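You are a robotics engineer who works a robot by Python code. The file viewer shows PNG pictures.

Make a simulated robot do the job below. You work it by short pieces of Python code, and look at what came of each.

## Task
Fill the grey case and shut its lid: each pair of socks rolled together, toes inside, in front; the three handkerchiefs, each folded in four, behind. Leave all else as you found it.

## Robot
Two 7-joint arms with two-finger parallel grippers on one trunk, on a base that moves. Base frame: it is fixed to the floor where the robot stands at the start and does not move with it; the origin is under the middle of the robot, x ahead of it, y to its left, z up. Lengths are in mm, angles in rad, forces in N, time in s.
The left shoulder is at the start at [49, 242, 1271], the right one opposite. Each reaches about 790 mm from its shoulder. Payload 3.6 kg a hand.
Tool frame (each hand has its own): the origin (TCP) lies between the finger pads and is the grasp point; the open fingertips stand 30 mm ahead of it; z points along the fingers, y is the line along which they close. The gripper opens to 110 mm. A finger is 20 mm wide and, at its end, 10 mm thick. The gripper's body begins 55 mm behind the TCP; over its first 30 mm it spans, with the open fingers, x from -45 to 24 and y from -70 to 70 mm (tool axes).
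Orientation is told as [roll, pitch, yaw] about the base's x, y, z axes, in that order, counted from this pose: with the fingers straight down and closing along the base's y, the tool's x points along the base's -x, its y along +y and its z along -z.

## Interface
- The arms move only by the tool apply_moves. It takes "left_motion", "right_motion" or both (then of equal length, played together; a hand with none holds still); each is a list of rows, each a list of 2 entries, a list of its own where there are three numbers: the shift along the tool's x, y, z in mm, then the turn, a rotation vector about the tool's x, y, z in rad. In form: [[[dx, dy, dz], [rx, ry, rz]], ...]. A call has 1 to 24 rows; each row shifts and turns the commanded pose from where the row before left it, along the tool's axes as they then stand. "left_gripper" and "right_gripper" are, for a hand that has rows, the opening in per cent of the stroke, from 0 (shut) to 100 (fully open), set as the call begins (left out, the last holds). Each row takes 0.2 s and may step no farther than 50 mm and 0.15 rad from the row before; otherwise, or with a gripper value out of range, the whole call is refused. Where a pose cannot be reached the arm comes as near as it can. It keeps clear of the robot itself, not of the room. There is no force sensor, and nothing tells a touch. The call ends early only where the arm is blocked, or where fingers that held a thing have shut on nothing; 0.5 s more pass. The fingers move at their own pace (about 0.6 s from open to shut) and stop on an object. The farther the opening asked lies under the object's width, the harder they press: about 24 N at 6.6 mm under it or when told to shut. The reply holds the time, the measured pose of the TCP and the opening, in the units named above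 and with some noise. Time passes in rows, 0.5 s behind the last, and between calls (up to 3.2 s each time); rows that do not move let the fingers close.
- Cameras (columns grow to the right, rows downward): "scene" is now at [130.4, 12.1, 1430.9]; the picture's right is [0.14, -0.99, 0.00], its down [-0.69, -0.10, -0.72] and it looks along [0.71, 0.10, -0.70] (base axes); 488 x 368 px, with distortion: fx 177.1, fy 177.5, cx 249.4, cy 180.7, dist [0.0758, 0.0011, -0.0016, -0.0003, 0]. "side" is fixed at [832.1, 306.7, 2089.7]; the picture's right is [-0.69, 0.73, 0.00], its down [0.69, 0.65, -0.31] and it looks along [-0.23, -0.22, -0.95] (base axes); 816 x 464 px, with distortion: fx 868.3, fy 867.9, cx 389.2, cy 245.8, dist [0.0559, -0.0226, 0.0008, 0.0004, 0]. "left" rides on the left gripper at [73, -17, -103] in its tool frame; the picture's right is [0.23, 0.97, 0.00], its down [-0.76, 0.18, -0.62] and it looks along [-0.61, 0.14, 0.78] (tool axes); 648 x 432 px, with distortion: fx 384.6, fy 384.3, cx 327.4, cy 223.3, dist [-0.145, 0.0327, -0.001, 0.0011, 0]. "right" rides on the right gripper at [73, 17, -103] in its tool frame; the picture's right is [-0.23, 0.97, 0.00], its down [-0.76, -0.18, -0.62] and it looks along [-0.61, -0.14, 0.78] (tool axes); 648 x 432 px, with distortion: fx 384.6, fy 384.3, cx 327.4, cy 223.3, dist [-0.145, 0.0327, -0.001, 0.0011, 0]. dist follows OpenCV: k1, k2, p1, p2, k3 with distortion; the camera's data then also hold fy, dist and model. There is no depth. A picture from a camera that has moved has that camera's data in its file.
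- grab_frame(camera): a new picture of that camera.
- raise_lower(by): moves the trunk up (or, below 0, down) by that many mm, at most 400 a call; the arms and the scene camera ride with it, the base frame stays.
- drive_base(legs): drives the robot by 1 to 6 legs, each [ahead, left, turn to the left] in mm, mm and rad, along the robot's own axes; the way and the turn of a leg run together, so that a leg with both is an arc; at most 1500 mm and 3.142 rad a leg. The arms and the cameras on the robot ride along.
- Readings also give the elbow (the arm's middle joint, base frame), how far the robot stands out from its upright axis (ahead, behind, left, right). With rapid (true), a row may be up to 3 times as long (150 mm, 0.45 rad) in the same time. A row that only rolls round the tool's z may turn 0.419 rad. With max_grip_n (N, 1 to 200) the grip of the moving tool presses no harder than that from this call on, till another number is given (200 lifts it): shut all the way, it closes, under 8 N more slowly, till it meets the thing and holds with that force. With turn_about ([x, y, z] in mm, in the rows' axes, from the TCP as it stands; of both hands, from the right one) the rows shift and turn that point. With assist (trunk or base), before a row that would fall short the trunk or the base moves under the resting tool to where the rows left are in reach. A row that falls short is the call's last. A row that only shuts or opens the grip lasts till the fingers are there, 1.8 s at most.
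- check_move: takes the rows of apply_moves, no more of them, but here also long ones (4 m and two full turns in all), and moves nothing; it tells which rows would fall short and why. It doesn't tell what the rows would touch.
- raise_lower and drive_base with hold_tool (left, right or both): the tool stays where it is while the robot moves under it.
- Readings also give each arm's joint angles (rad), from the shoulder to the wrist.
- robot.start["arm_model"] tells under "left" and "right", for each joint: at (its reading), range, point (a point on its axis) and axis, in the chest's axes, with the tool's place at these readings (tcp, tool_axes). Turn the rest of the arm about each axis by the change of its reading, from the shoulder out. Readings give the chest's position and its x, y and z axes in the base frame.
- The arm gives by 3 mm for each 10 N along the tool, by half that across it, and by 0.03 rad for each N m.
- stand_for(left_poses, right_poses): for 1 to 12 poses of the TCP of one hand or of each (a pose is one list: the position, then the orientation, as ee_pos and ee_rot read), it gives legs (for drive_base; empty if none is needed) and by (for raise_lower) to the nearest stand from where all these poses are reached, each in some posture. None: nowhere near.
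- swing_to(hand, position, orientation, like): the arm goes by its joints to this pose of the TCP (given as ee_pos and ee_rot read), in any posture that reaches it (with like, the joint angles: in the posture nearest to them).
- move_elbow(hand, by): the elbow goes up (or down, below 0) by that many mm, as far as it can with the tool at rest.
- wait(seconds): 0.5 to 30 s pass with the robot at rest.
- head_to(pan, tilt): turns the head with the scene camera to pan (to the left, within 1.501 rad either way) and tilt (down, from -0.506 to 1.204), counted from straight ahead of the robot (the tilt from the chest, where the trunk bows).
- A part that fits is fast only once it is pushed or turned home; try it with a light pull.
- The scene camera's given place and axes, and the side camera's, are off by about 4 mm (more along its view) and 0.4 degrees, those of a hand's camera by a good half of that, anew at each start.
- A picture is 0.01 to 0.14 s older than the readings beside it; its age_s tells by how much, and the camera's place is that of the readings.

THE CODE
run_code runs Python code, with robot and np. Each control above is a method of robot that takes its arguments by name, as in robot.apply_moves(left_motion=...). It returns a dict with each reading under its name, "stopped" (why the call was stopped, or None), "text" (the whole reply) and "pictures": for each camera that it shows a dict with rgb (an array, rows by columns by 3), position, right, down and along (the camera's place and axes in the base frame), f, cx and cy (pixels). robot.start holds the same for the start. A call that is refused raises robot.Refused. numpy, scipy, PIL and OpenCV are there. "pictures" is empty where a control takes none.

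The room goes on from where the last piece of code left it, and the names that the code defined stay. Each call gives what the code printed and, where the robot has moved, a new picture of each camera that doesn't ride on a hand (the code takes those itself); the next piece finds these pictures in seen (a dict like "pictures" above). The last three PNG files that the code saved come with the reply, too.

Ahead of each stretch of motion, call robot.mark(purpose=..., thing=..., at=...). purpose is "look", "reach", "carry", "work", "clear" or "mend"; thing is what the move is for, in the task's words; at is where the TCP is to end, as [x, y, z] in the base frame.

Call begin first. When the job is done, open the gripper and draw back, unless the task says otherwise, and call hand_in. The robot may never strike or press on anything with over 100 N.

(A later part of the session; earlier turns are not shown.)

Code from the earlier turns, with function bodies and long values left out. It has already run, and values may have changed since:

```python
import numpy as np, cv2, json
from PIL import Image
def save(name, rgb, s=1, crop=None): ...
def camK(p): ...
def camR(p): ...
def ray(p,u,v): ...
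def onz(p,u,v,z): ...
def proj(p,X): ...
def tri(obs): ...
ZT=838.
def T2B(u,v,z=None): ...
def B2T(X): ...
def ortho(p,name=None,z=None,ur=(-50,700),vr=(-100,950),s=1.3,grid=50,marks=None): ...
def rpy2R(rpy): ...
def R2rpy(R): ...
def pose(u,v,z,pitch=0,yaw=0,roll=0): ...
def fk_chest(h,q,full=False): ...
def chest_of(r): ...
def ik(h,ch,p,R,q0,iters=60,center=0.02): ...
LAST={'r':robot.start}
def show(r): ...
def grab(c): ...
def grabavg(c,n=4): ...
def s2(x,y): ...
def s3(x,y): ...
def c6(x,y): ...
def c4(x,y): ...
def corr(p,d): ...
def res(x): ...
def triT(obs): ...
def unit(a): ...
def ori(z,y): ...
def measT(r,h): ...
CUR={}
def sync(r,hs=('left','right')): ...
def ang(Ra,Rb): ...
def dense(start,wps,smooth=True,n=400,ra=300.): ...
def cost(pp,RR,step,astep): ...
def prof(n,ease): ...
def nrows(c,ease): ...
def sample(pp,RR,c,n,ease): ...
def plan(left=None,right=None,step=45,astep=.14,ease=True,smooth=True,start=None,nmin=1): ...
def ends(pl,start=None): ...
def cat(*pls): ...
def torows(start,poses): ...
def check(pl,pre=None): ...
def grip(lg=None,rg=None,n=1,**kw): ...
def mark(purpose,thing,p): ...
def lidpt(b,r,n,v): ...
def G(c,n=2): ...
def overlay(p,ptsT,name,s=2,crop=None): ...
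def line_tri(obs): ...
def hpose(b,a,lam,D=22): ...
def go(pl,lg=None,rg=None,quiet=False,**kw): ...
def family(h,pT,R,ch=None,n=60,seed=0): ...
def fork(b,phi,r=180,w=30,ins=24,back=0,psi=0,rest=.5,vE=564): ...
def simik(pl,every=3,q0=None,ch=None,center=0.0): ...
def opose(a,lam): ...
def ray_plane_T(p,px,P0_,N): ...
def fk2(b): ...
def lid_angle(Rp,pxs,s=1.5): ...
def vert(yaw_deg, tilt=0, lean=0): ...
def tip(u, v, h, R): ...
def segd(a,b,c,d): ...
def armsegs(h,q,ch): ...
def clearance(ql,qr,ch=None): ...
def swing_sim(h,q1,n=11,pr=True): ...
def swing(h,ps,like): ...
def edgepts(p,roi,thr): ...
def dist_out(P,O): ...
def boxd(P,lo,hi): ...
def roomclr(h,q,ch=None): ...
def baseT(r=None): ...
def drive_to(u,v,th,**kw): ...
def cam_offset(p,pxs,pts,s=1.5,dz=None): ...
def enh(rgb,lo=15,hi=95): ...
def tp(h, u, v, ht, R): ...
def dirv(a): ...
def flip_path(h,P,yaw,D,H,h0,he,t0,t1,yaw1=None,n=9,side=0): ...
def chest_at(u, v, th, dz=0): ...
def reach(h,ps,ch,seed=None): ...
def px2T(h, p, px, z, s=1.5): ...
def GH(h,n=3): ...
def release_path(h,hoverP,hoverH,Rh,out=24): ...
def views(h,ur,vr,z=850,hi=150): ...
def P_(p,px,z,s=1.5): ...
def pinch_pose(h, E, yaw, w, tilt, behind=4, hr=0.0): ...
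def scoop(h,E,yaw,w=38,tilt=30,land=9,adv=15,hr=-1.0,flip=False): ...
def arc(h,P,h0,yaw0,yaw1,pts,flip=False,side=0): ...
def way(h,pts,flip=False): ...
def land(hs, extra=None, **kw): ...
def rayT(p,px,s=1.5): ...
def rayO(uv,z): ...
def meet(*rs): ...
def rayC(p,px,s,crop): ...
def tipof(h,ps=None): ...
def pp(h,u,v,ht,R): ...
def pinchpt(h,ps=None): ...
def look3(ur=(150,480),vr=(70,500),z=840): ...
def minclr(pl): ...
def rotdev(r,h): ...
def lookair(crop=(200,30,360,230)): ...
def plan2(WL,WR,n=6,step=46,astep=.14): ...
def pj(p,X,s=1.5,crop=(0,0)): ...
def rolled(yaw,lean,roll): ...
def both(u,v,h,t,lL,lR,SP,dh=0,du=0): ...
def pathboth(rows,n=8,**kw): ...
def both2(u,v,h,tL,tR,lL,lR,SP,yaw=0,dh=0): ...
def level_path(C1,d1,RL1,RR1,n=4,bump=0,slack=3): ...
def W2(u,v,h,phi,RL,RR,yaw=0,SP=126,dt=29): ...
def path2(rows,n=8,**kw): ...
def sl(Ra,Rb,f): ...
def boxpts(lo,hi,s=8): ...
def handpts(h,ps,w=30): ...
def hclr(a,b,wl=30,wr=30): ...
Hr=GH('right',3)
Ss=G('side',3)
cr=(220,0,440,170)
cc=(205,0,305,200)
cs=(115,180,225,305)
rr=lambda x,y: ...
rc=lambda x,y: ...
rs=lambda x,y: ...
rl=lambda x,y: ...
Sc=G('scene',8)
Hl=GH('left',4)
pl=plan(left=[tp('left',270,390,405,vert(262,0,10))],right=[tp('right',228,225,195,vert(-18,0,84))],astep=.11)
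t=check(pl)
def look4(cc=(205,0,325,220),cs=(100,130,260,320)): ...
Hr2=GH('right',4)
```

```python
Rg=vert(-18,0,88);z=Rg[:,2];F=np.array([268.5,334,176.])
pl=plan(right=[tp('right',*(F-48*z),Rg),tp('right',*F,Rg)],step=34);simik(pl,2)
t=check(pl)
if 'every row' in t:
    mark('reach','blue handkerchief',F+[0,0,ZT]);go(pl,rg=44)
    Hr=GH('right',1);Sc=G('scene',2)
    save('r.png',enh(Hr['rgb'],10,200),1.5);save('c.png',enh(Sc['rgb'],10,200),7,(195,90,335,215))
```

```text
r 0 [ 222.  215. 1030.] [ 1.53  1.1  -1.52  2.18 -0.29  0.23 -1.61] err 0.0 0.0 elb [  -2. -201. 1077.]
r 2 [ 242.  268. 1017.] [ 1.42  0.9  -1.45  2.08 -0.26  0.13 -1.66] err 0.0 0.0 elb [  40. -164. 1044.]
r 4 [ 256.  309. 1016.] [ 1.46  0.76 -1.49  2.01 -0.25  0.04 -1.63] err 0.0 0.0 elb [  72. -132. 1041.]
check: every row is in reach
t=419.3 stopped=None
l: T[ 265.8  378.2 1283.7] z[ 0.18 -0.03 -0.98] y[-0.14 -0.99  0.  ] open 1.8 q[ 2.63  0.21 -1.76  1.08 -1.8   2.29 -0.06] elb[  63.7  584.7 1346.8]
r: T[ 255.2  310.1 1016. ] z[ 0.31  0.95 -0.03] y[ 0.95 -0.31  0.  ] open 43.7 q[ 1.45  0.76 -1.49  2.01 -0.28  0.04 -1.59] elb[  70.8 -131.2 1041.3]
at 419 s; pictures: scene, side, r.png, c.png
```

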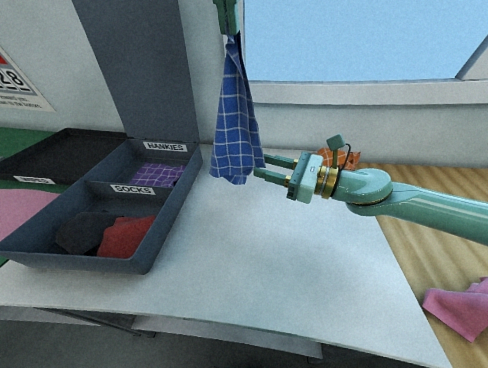

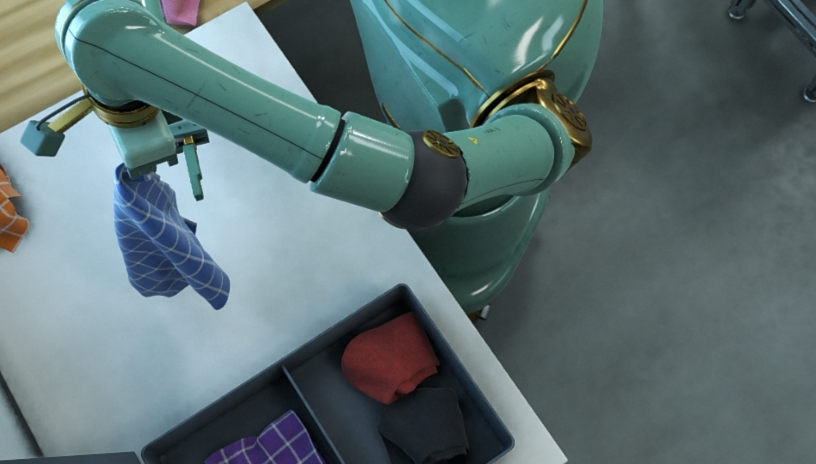

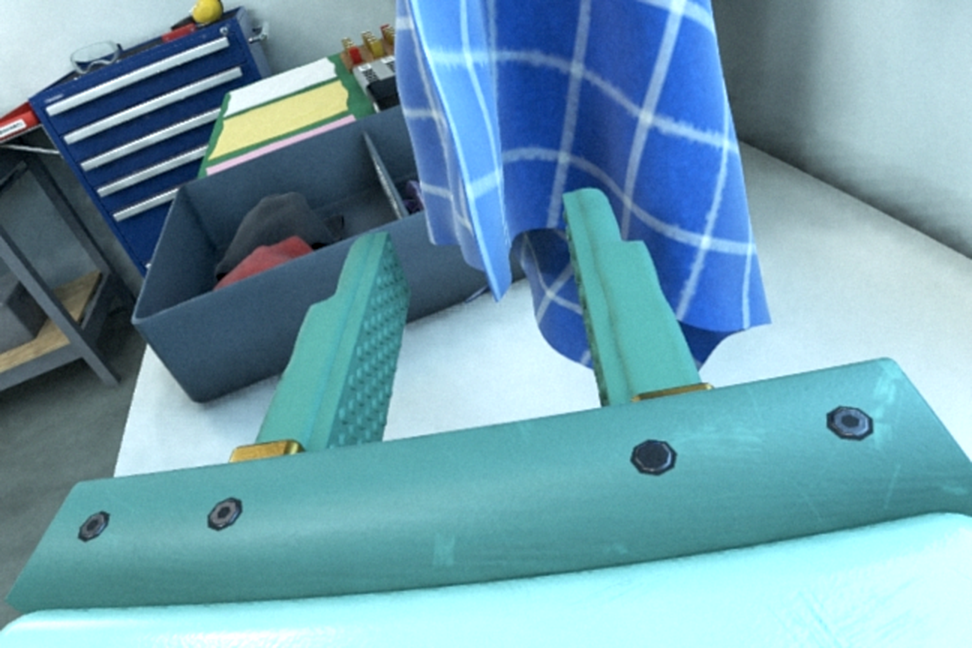

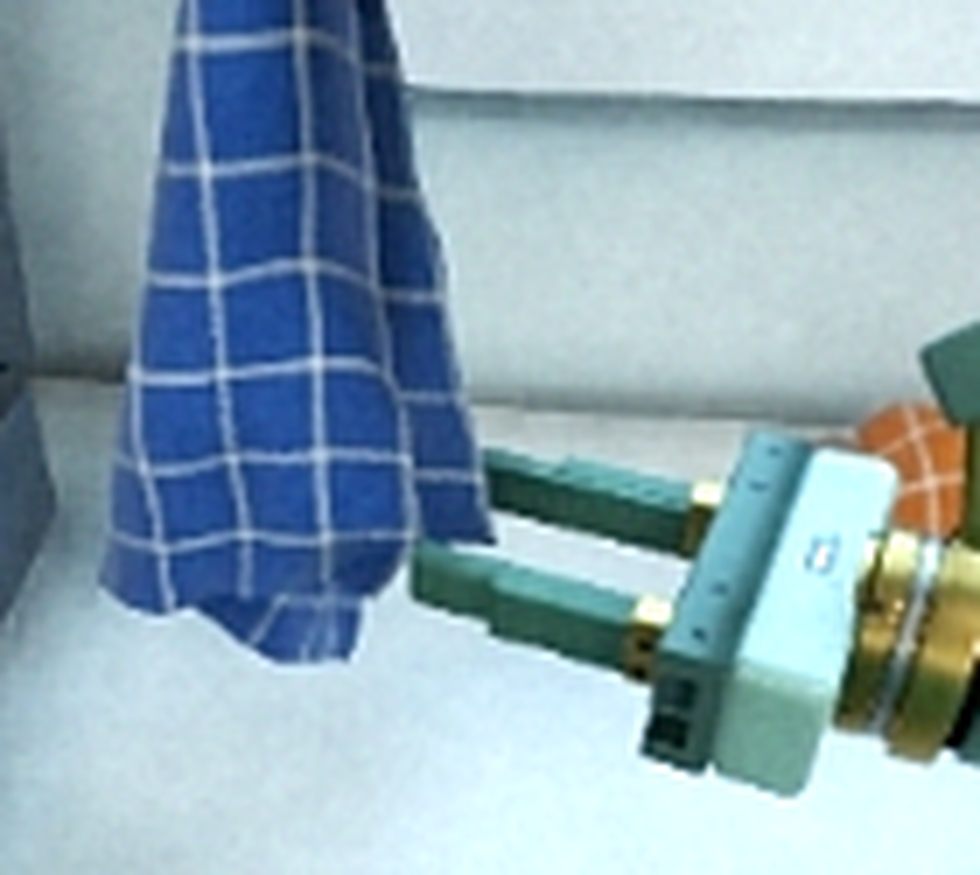

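```python
grip(rg=0)
print(np.linalg.norm(pinchpt('left')-pinchpt('right')))
WL,WR=level_path((395,340,305),np.array([0,253,0.]),vert(180,-16,0),vert(0,16,20),bump=10,slack=8)
pl=plan2(WL,WR,n=10,astep=.13)
t=check(pl);minclr(pl);simik(pl,4)
if 'every row' in t:
    mark('work','blue handkerchief',[395,340,ZT+305]);go(pl)
    for i in range(3):Hr=GH('right',1)
    Hl=GH('left',1);Sc=G('scene',3);Ss=G('side',2)
    save('c.png',enh(Sc['rgb'],10,200),5,(160,30,370,230));save('h.png',np.hstack([enh(Hl['rgb'],10,200),enh(Hr['rgb'],10,200)]),1.3)
```

```text
t=420.0 stopped=None
l: T[ 265.8  378.3 1283.7] z[ 0.18 -0.03 -0.98] y[-0.14 -0.99  0.  ] open 1.8 q[ 2.63  0.21 -1.76  1.08 -1.79  2.29 -0.06] elb[  63.7  584.7 1346.8]
r: T[ 254.5  309.4 1016.7] z[ 0.31  0.95 -0.03] y[ 0.95 -0.31  0.  ] open 1.8 q[ 1.46  0.77 -1.49  2.02 -0.27  0.03 -1.59] elb[  71.1 -132.2 1042. ]
235.75251854434123
check: every row is in reach
clearance [222, 218, 214, 209, 203, 196, 189, 181, 175, 168, 161, 156, 151, 148, 146] q [ 2.4   0.31 -1.88  1.03 -1.81  1.92 -1.5 ] [ 2.61  0.17 -2.48  1.07 -0.7   1.33 -1.6 ]
l 0 [ 271.  382. 1284.] [ 2.63  0.21 -1.78  1.06 -1.8   2.3  -0.14] err 0.0 0.0 elb [  65.  583. 1347.]
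l 4 [ 302.  412. 1277.] [ 2.61  0.22 -1.85  1.   -1.8   2.26 -0.59] err 0.0 0.0 elb [  70.  588. 1341.]
l 8 [ 342.  440. 1244.] [ 2.54  0.27 -1.89  1.   -1.81  2.13 -1.06] err 0.0 0.0 elb [  85.  603. 1322.]
l 12 [ 377.  452. 1199.] [ 2.44  0.31 -1.88  1.03 -1.81  1.97 -1.4 ] err 0.0 0.0 elb [ 102.  613. 1298.]
l 14 [ 388.  454. 1183.] [ 2.4   0.31 -1.88  1.03 -1.81  1.92 -1.5 ] err 0.0 0.0 elb [ 108.  615. 1289.]
r 0 [ 261.  303. 1021.] [ 1.56  0.78 -1.57  2.   -0.26  0.06 -1.57] err 0.0 0.0 elb [  75. -136. 1064.]
r 4 [ 293.  264. 1057.] [ 2.17  0.75 -2.04  1.89 -0.27  0.27 -1.43] err 0.0 0.0 elb [  72. -130. 1198.]
r 8 [ 336.  226. 1111.] [ 2.55  0.51 -2.33  1.6  -0.45  0.74 -1.38] err 0.0 0.0 elb [  57.  -72. 1299.]
r 12 [ 373.  210. 1157.] [ 2.62  0.26 -2.44  1.22 -0.64  1.18 -1.52] err 0.0 0.0 elb [  63.    2. 1332.]
r 14 [ 384.  207. 1171.] [ 2.61  0.17 -2.48  1.07 -0.7   1.33 -1.6 ] err 0.0 0.0 elb [  68.   29. 1332.]
t=423.9 stopped=None
l: T[ 388.   453.9 1182.9] z[ 0.28  0.   -0.96] y[-0.96  0.   -0.28] open 1.8 q[ 2.41  0.31 -1.89  1.03 -1.81  1.91 -1.5 ] elb[ 106.6  615.7 1289.2]
r: T[ 382.3  206.4 1170.8] z[ 0.26  0.34 -0.9 ] y[ 0.96 -0.01  0.28] open 1.8 q[ 2.53  0.26 -2.23  1.09 -1.    1.4  -1.47] elb[  79.1    3.5 1312.9]
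at 426 s; pictures: scene, side, c.png, h.png
```

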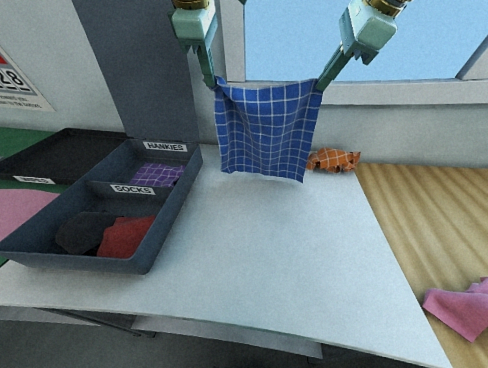

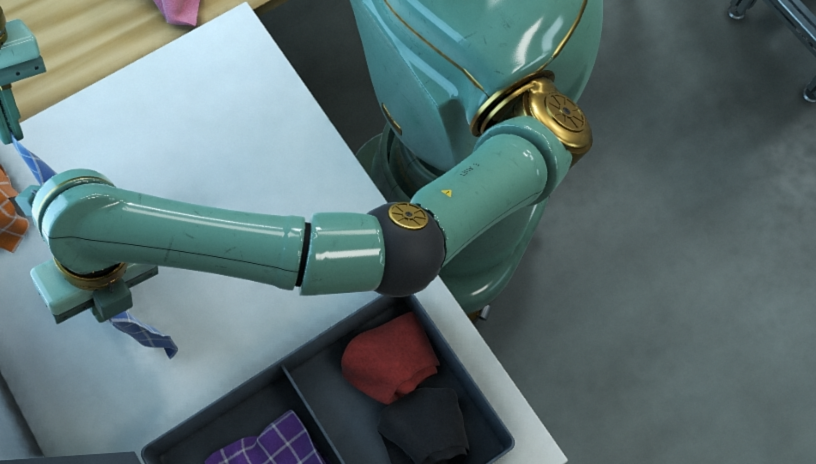

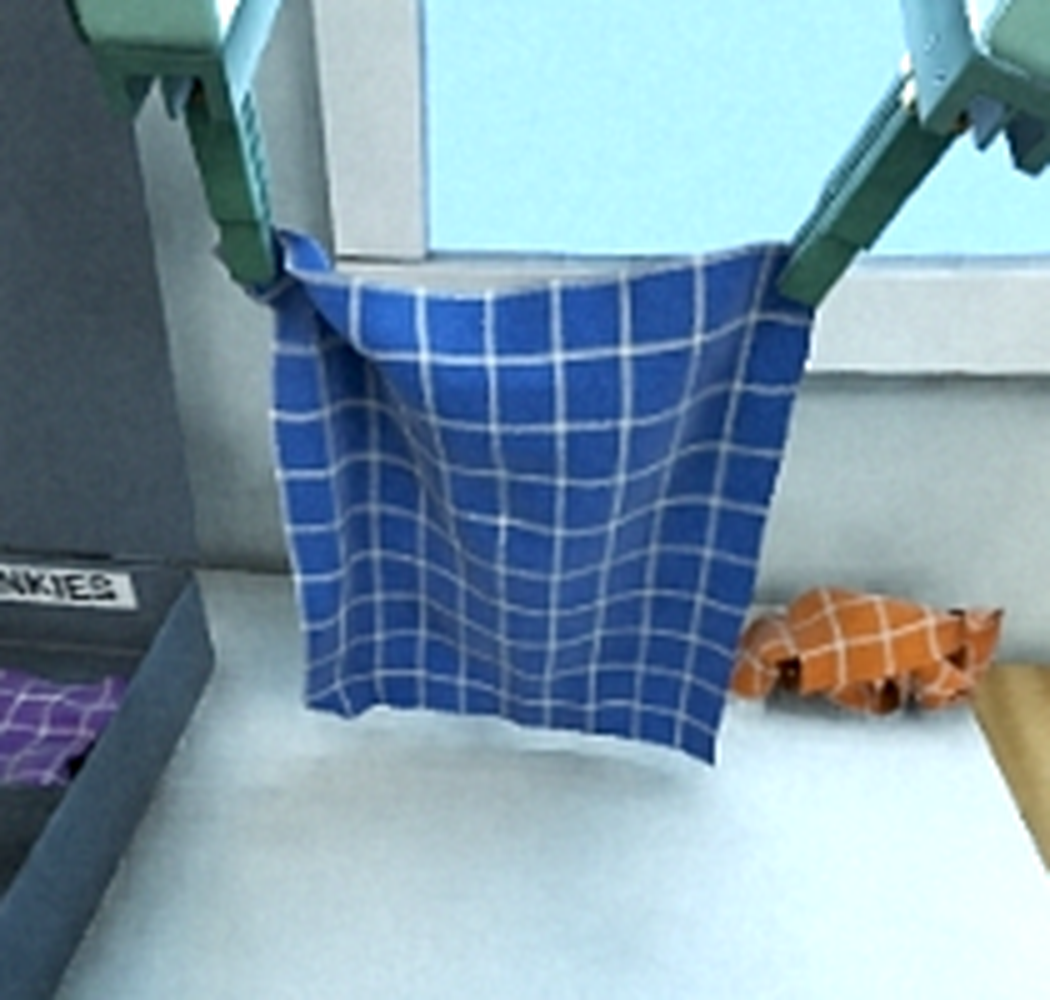

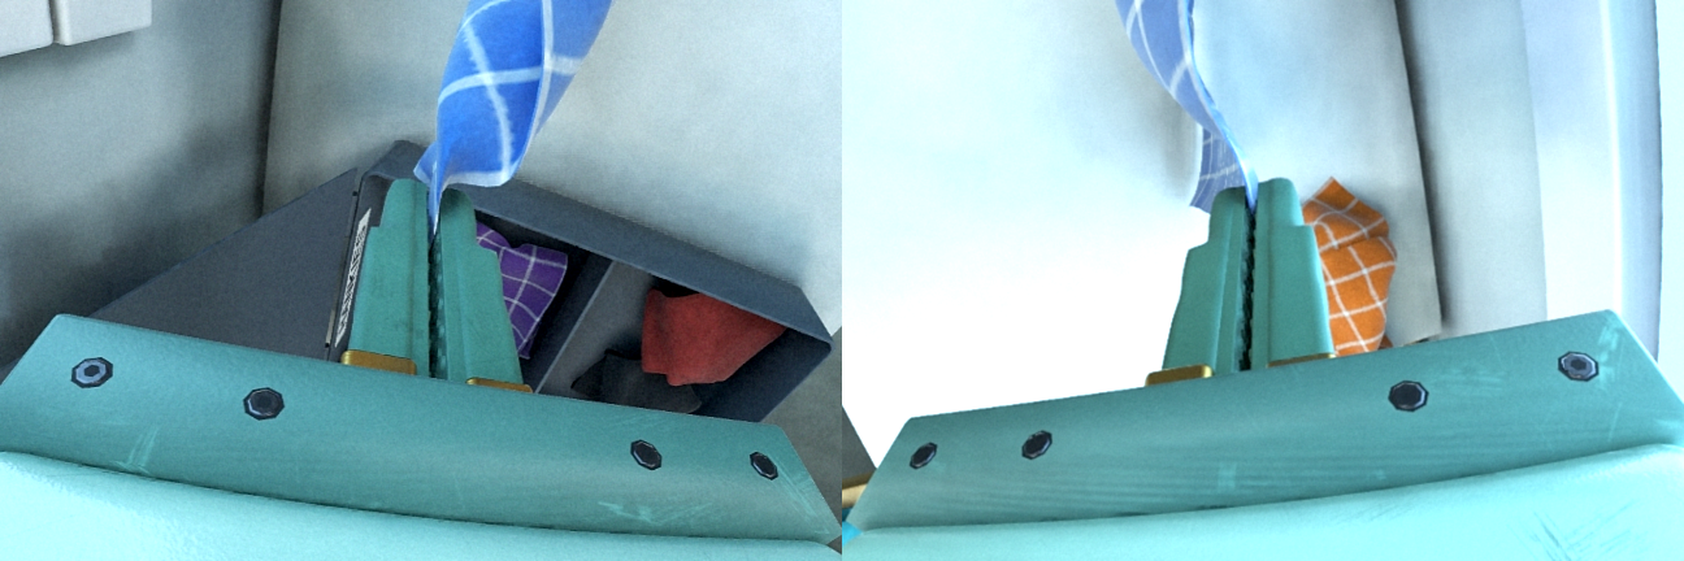

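```python
def W3(u,v,h,RL,RR,SP,yaw=0,dh=0):
    e=np.r_[dirv(yaw+90)*SP/2,dh/2];C=np.array([u,v,h]);return pp('left',*(C+e),RL),pp('right',*(C-e),RR)
def path3(rows,n=8,**kw):
    W=[W3(*r) for r in rows];return plan2([w[0] for w in W],[w[1] for w in W],n=n,**kw)
pl=path3([(352,333,258,vert(180,-14,-4),vert(0,14,18),271),(295,331,198,vert(180,-12,-6),vert(0,12,16),273),(235,330,135,vert(180,-10,-8),vert(0,10,13),273),(175,330,72,vert(180,-8,-10),vert(0,8,10),273),(112,330,15,vert(180,-6,-10),vert(0,6,8),273)],n=12,step=40)
t=check(pl);minclr(pl);simik(pl,4)
if 'every row' in t:
    mark('work','blue handkerchief',[112,330,ZT+15]);go(pl)
    Ss,Sc,Hl,Hr=look3((70,450),(150,520))
```

```text
check: every row is in reach
clearance [149, 152, 155, 156, 154, 151, 147, 143, 139, 136, 132, 130, 129, 128] q [ 2.05  0.55 -1.98  2.39 -2.19  1.7  -0.24] [ 2.54  0.24 -2.55  2.42 -1.89  0.55  0.25]
l 0 [ 380.  454. 1174.] [ 2.41  0.34 -1.89  1.1  -1.82  1.91 -1.45] err 0.0 0.0 elb [ 106.  623. 1288.]
l 4 [ 313.  452. 1102.] [ 2.38  0.49 -1.89  1.57 -1.87  1.85 -1.12] err 0.0 0.0 elb [  99.  667. 1273.]
l 8 [207. 449. 988.] [ 2.25  0.58 -1.9   2.08 -1.99  1.76 -0.66] err 0.0 0.0 elb [ 107.  694. 1233.]
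l 12 [123. 448. 905.] [ 2.08  0.56 -1.97  2.35 -2.15  1.71 -0.3 ] err 0.0 0.0 elb [ 126.  687. 1188.]
l 13 [110. 448. 894.] [ 2.05  0.55 -1.98  2.39 -2.19  1.7  -0.24] err 0.0 0.0 elb [ 130.  684. 1180.]
r 0 [ 376.  203. 1162.] [ 2.54  0.29 -2.24  1.15 -1.    1.37 -1.45] err 0.0 0.0 elb [  77.   -3. 1314.]
r 4 [ 309.  190. 1090.] [ 2.62  0.44 -2.31  1.62 -1.05  1.12 -1.16] err 0.0 0.0 elb [  51.  -48. 1321.]
r 8 [203. 191. 977.] [ 2.67  0.41 -2.47  2.12 -1.22  0.73 -0.63] err 0.0 0.0 elb [  44.  -43. 1331.]
r 12 [119. 193. 895.] [ 2.57  0.26 -2.55  2.39 -1.76  0.54  0.11] err 0.5 0.0 elb [  74.   -2. 1318.]
r 13 [105. 193. 884.] [ 2.54  0.24 -2.55  2.42 -1.89  0.55  0.25] err 0.1 0.0 elb [  82.    4. 1310.]
t=429.3 stopped=None
l: T[110.  448.4 893.6] z[ 0.1   0.18 -0.98] y[-0.99 -0.   -0.1 ] open 1.8 q[ 2.04  0.55 -1.98  2.38 -2.19  1.7  -0.24] elb[ 129.9  684.4 1179.1]
r: T[103.6 193.5 883.5] z[ 0.11  0.14 -0.98] y[ 0.99 -0.    0.11] open 1.8 q[ 2.3   0.5  -2.3   2.43 -2.04  0.96  0.03] elb[  97.3  -66.9 1241.1]
at 429 s; pictures: scene, side, o.png, c.png, h.png
```

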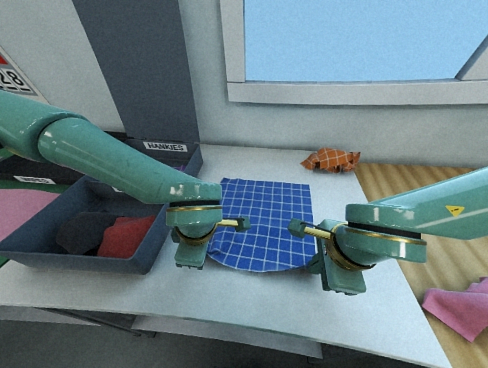

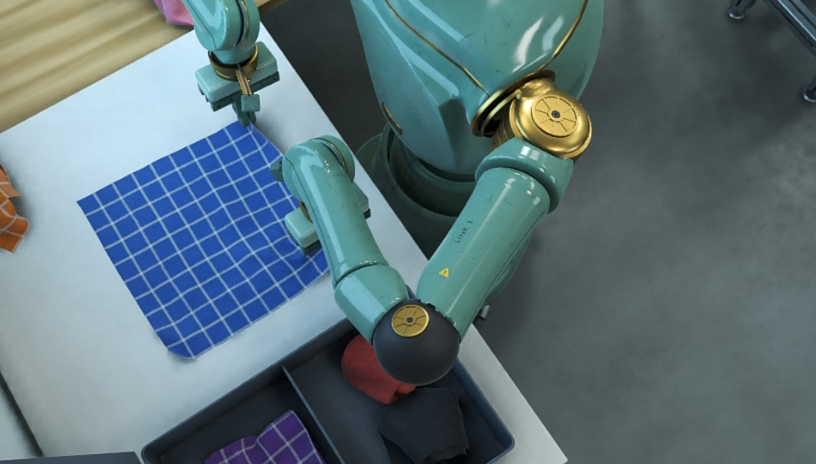

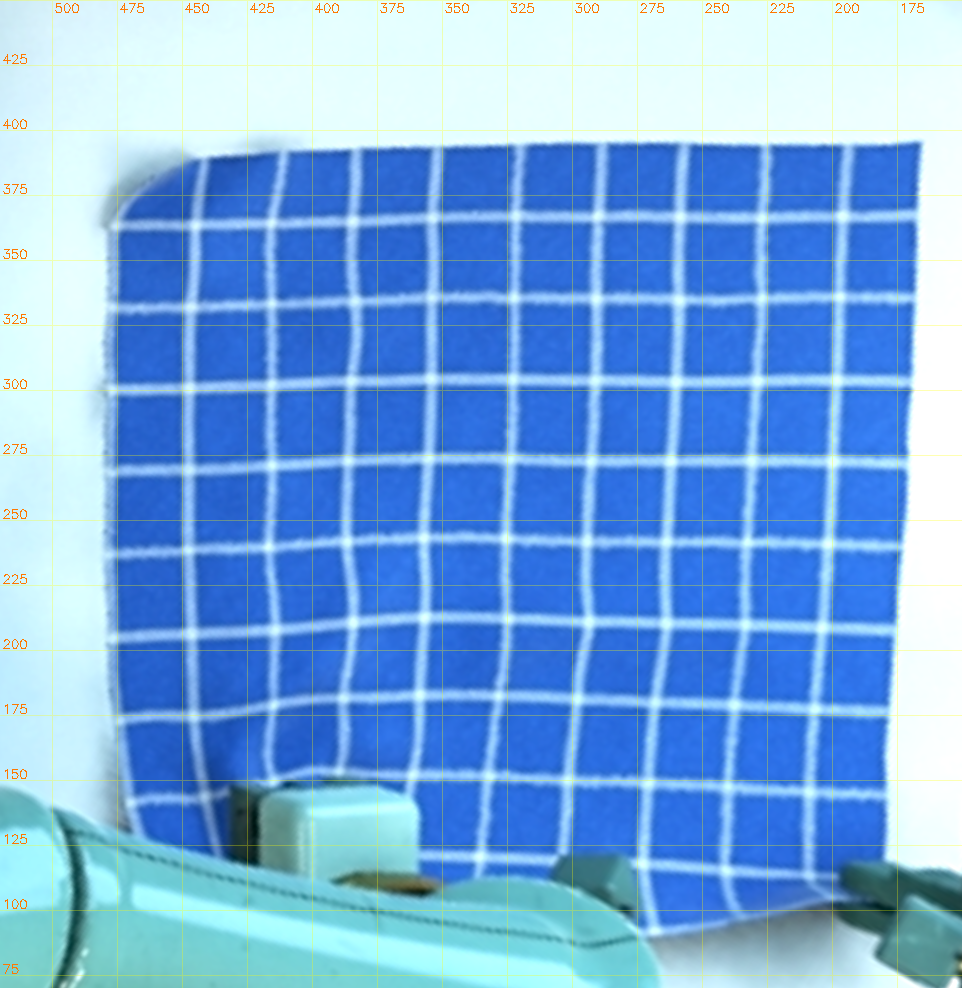

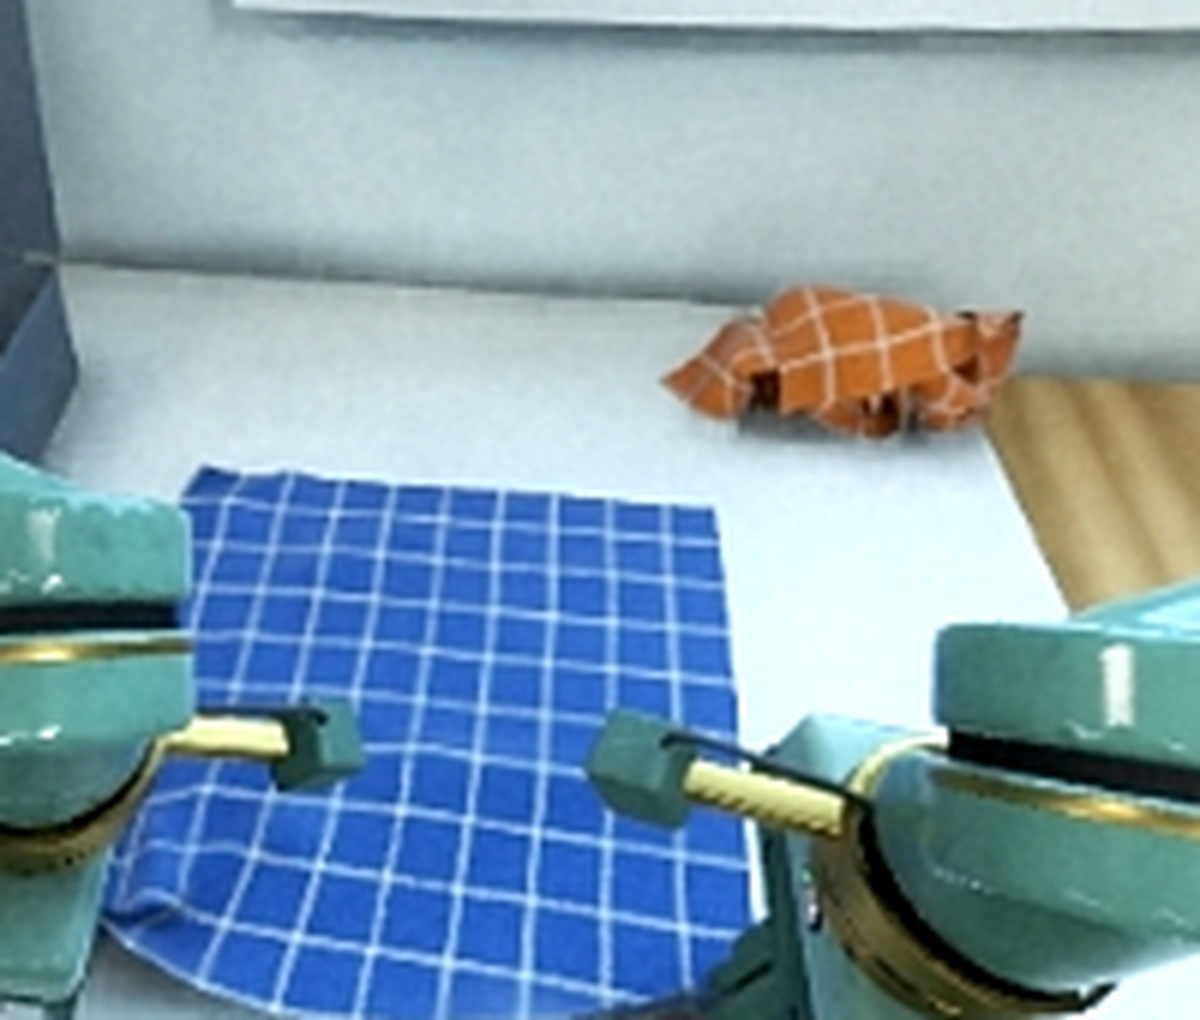

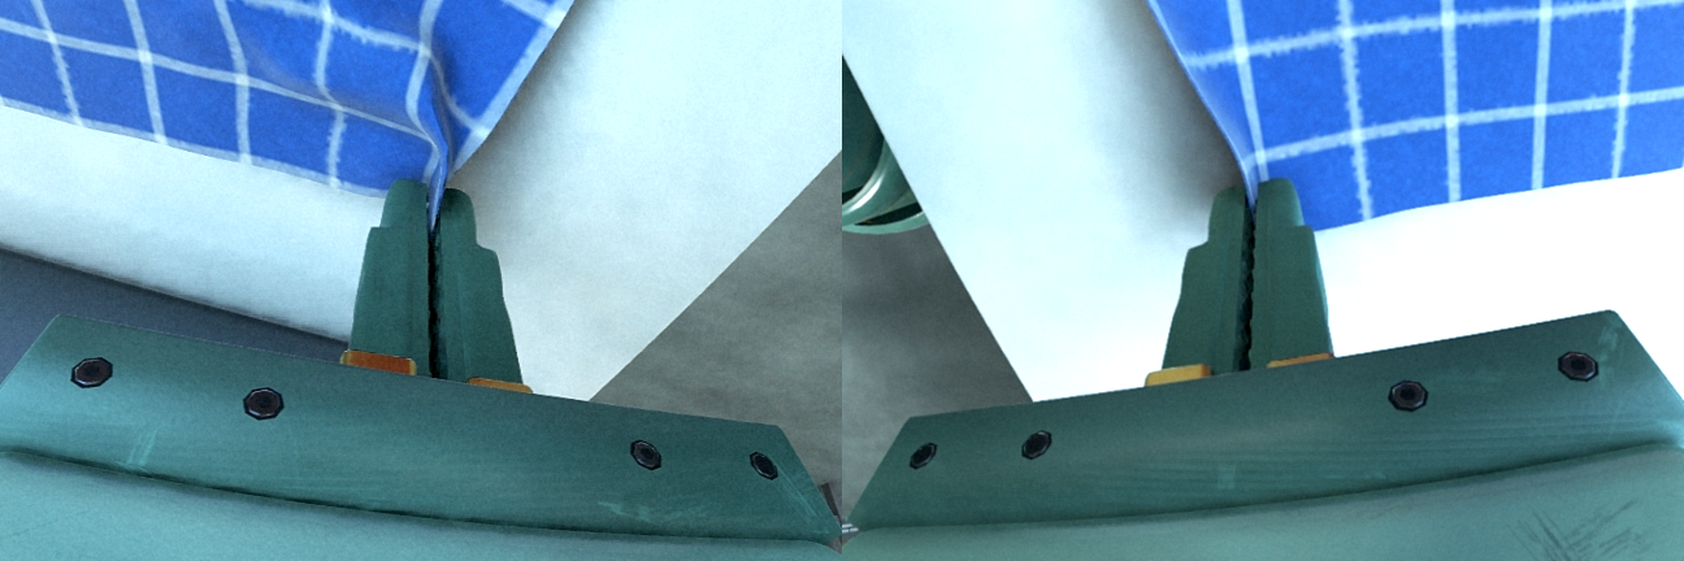

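```python
pL,RL=CUR['left'];pR,RR=CUR['right']
Rp=vert(179,0,0)
WL=[(pL-32*RL[:,2],RL),tp('left',150,400,78,vert(180,-3,-5)),tp('left',228,250,60,Rp),tp('left',238.5,221,25,Rp)]
WR=[(pR-34*RR[:,2],RR),tp('right',150,140,105,vert(0,3,25)),tp('right',225,45,190,vert(0,0,62))]
b=plan(right=WR,step=44)['right'];a=plan(left=WL,step=40)['left'];n=max(len(a),len(b))
pl={'left':[CUR['left']]+a+[a[-1]]*(n-len(a)),'right':[CUR['right']]+b+[b[-1]]*(n-len(b))}
cl=[float(hclr(a,b,30,30)[0]) for a,b in zip(pl['left'],pl['right'])];print(cl)
t=check(pl);minclr(pl)
if 'every row' in t and min(cl)>30:
    mark('reach','blue handkerchief',[238.5,221,ZT]);go(pl,lg=30,rg=30)
    Ss,Sc,Hl,Hr=look3((70,450),(150,520))
```

```text
[64.9, 64.7, 76.1, 96.2, 115.8, 134.4, 120.7, 107.3, 96.1, 80.6, 72.8]
check: every row is in reach
clearance [128, 127, 136, 146, 150, 149, 147, 144, 139, 126, 117] q [ 1.9  -0.12 -1.8   1.27 -1.88  1.64 -0.71] [ 2.29  1.27 -2.15  1.72 -0.75  1.4  -1.89]
t=432.2 stopped=None
l: T[240.6 207.4 904.7] z[ 0.  0. -1.] y[-1.    0.02 -0.  ] open 29.8 q[ 1.9  -0.12 -1.8   1.26 -1.88  1.64 -0.71] elb[ 155.4  479.8 1147. ]
r: T[ 220.    21.9 1043.3] z[ 0.    0.88 -0.47] y[ 1. -0.  0.] open 29.8 q[ 2.17  1.3  -1.99  1.73 -0.81  1.42 -1.85] elb[ -57.9 -228.  1148.1]
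at 432 s; pictures: scene, side, o.png, c.png, h.png
```

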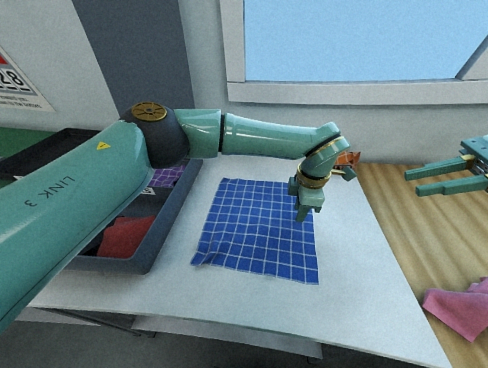

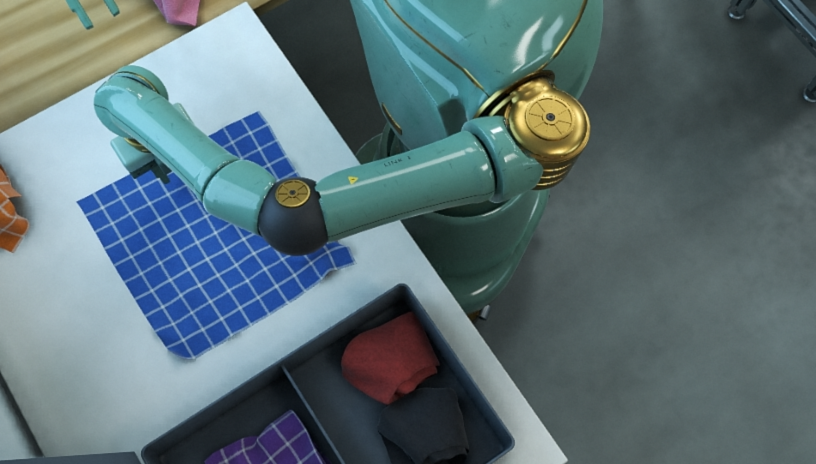

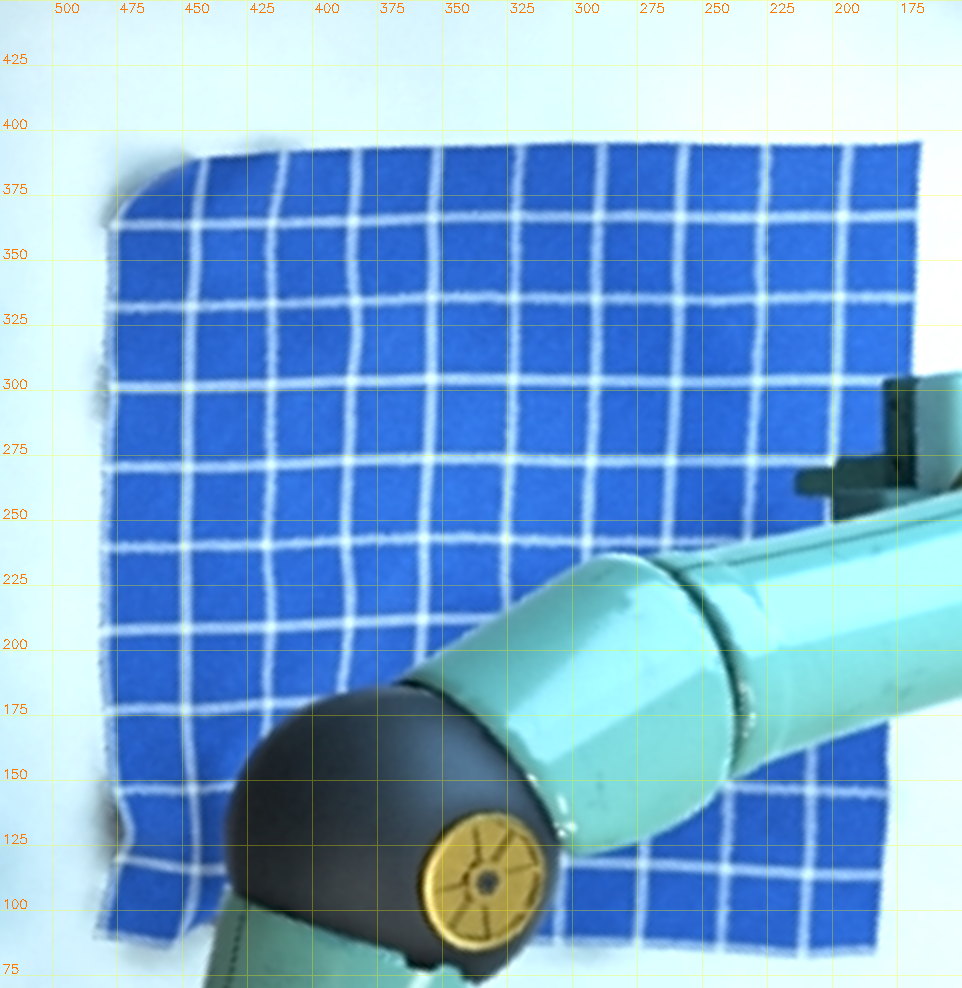

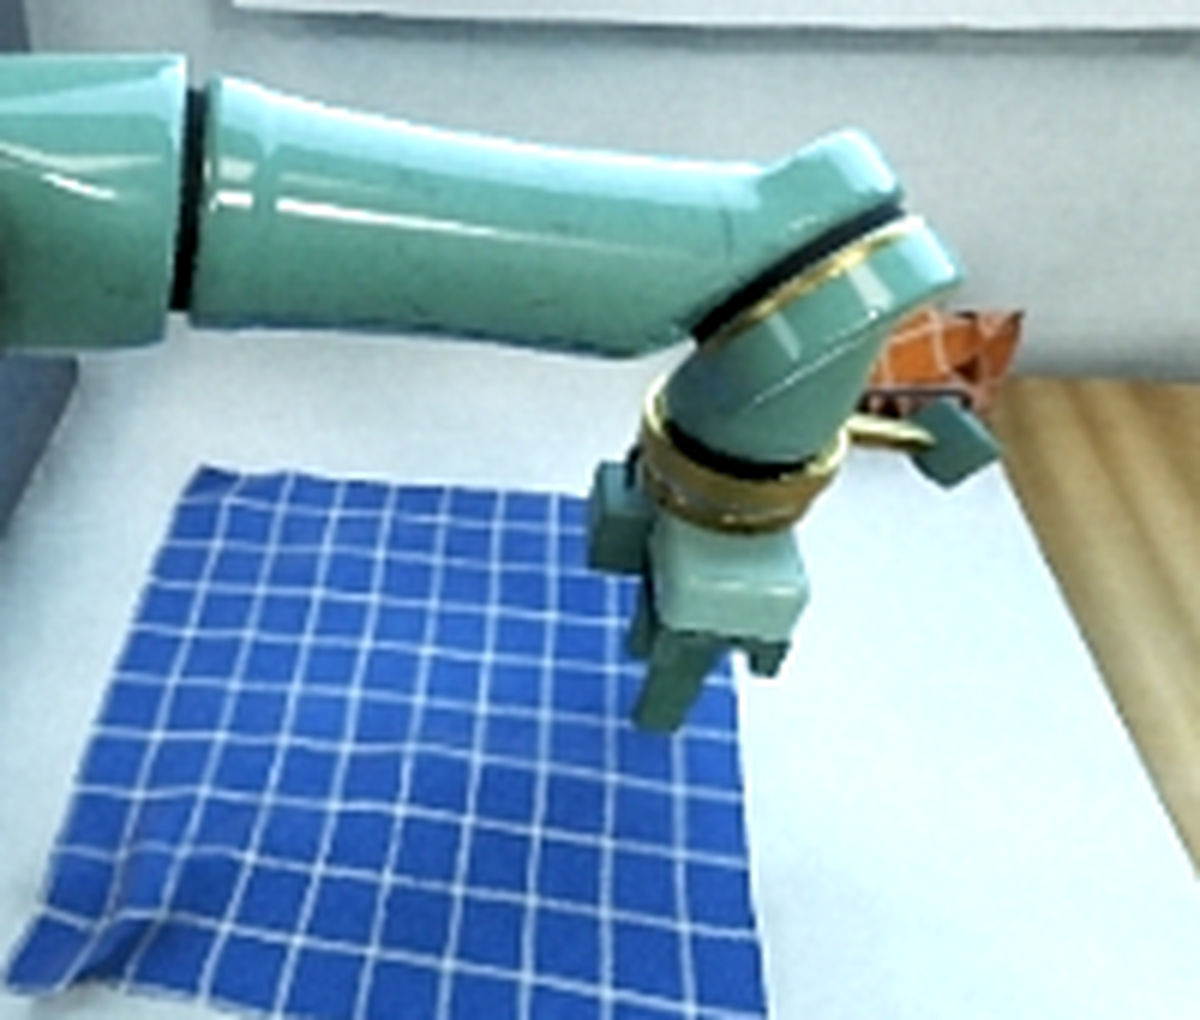

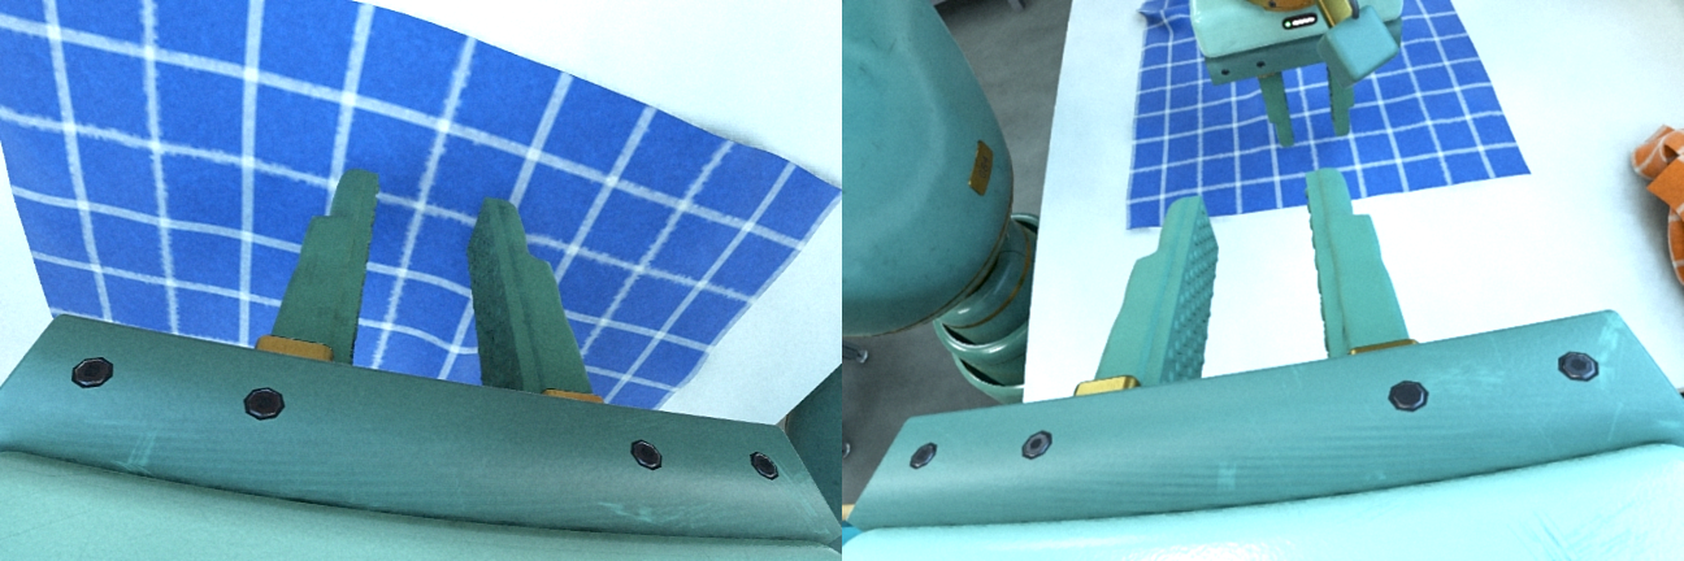

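```python
a=P_(Hl,(443,125),839,1.3);b=P_(Hl,(420,203),839,1.3);c=P_(Hl,(472,38),839,1.3);print(a,b,c)
P=np.array([(a[0]+b[0])/2-2.3,c[1]+48]);print(P)
if abs(P[0]-238.5)<7 and abs(P[1]-221)<8:
    d=land({'left':(P,Rp,-5.)});print(rotdev(LAST['r'],'left'))
    Hl=GH('left',1);save('l.png',enh(Hl['rgb'],5,200),1.5)
```

```text
[238.50507765 200.93866441 839.        ] [239.90481402 230.31839678 839.        ] [236.32003263 173.03350978 839.        ]
[236.90494584 221.03350978]
  dev left [1.1 0.3 3.5] 0.008
press {'left': 3.5}
[ 0.29  0.17 -0.32]
at 433 s; pictures: scene, side, l.png
```

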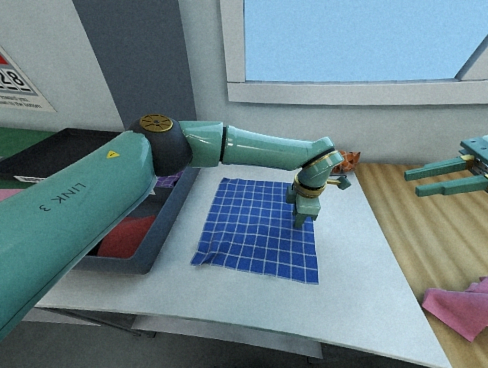

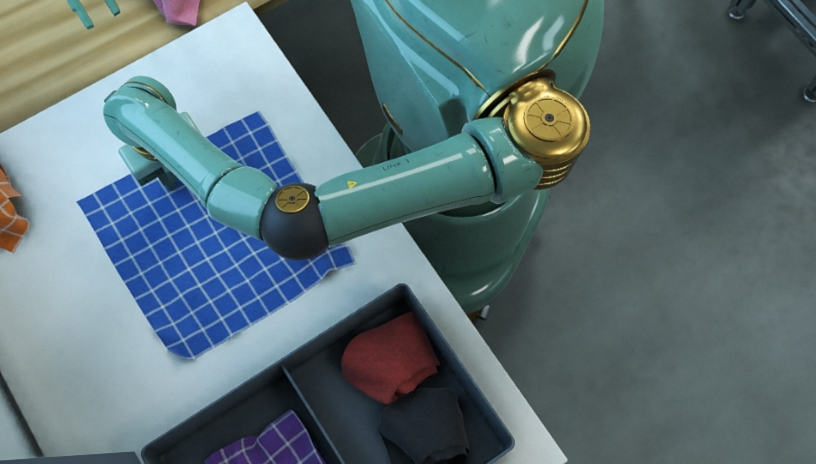

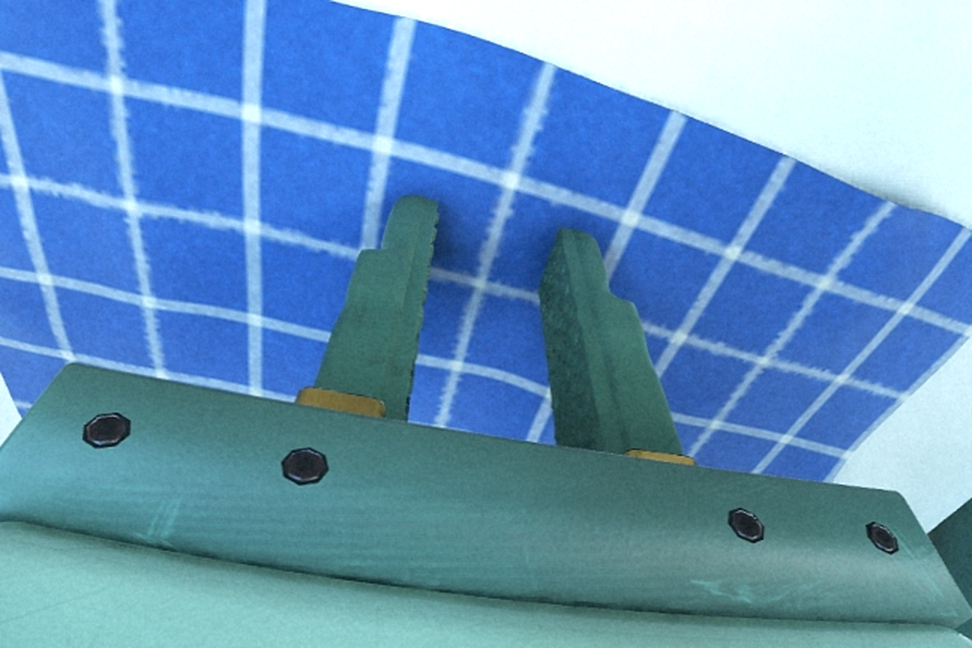

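```python
Rp=vert(179,-.7,0)
go({'left':[tp('left',*P,-7,Rp)]},quiet=True);print(rotdev(LAST['r'],'left'))
grip(lg=0)
Hl=GH('left',1);save('l.png',enh(Hl['rgb'],5,200),1.5)
```

```text
dev left [1.  0.2 5.3] 0.01
[ 0.28  0.4  -0.33]
t=434.8 stopped=None
l: T[237.9 207.6 877.9] z[ 0.02 -0.01 -1.  ] y[-1.    0.02 -0.02] open 0.0 q[ 1.85 -0.12 -1.83  1.28 -1.92  1.58 -0.65] elb[ 157.4  480.  1130.9]
r: T[ 219.1   22.1 1043.2] z[ 0.    0.88 -0.47] y[ 1. -0.  0.] open 29.8 q[ 2.17  1.3  -1.99  1.73 -0.81  1.42 -1.84] elb[ -57.9 -228.  1148.1]
  dev left [ 0.4 -0.5  5.4] 0.009
at 435 s; pictures: scene, side, l.png
```

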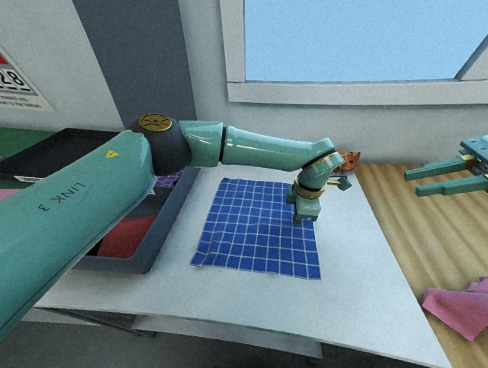

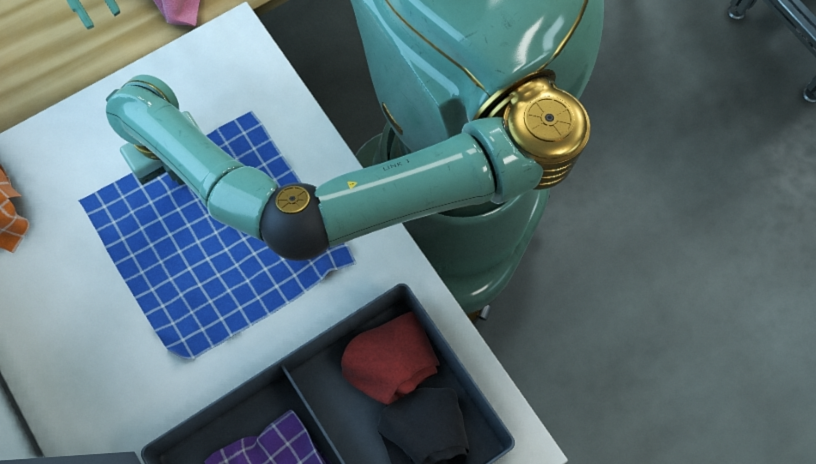

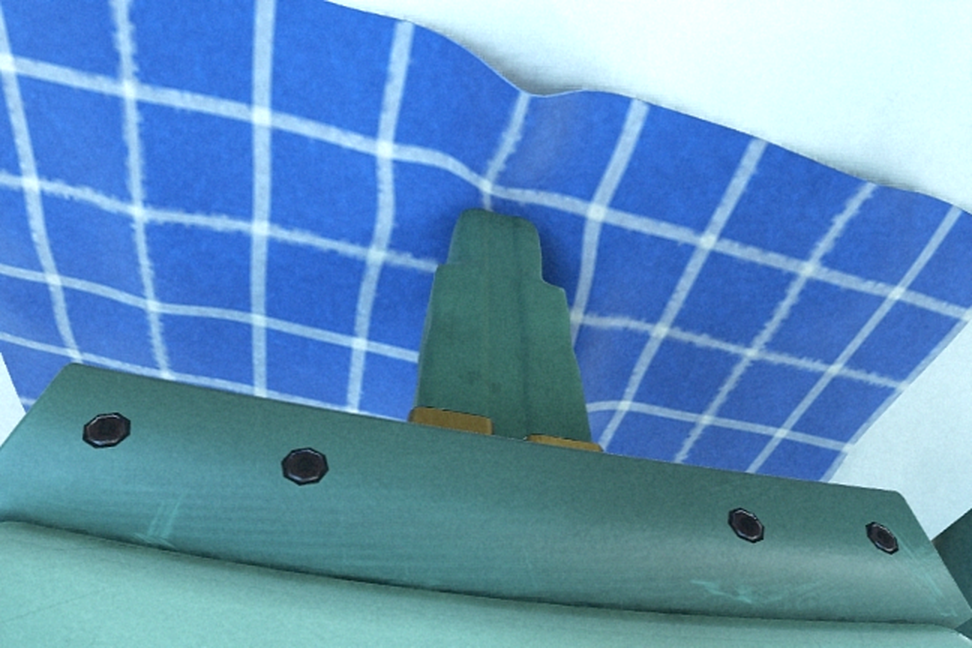

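```python
Rp=vert(179,1.0,0)
mark('mend','blue handkerchief',[*P,ZT])
go({'left':[tp('left',*P,2,Rp),tp('left',*P,14,Rp)]},lg=36,quiet=True)
Hl=GH('left',2);save('l.png',enh(Hl['rgb'],5,200),1.5)
```

```text
at 436 s; pictures: scene, side, l.png
```

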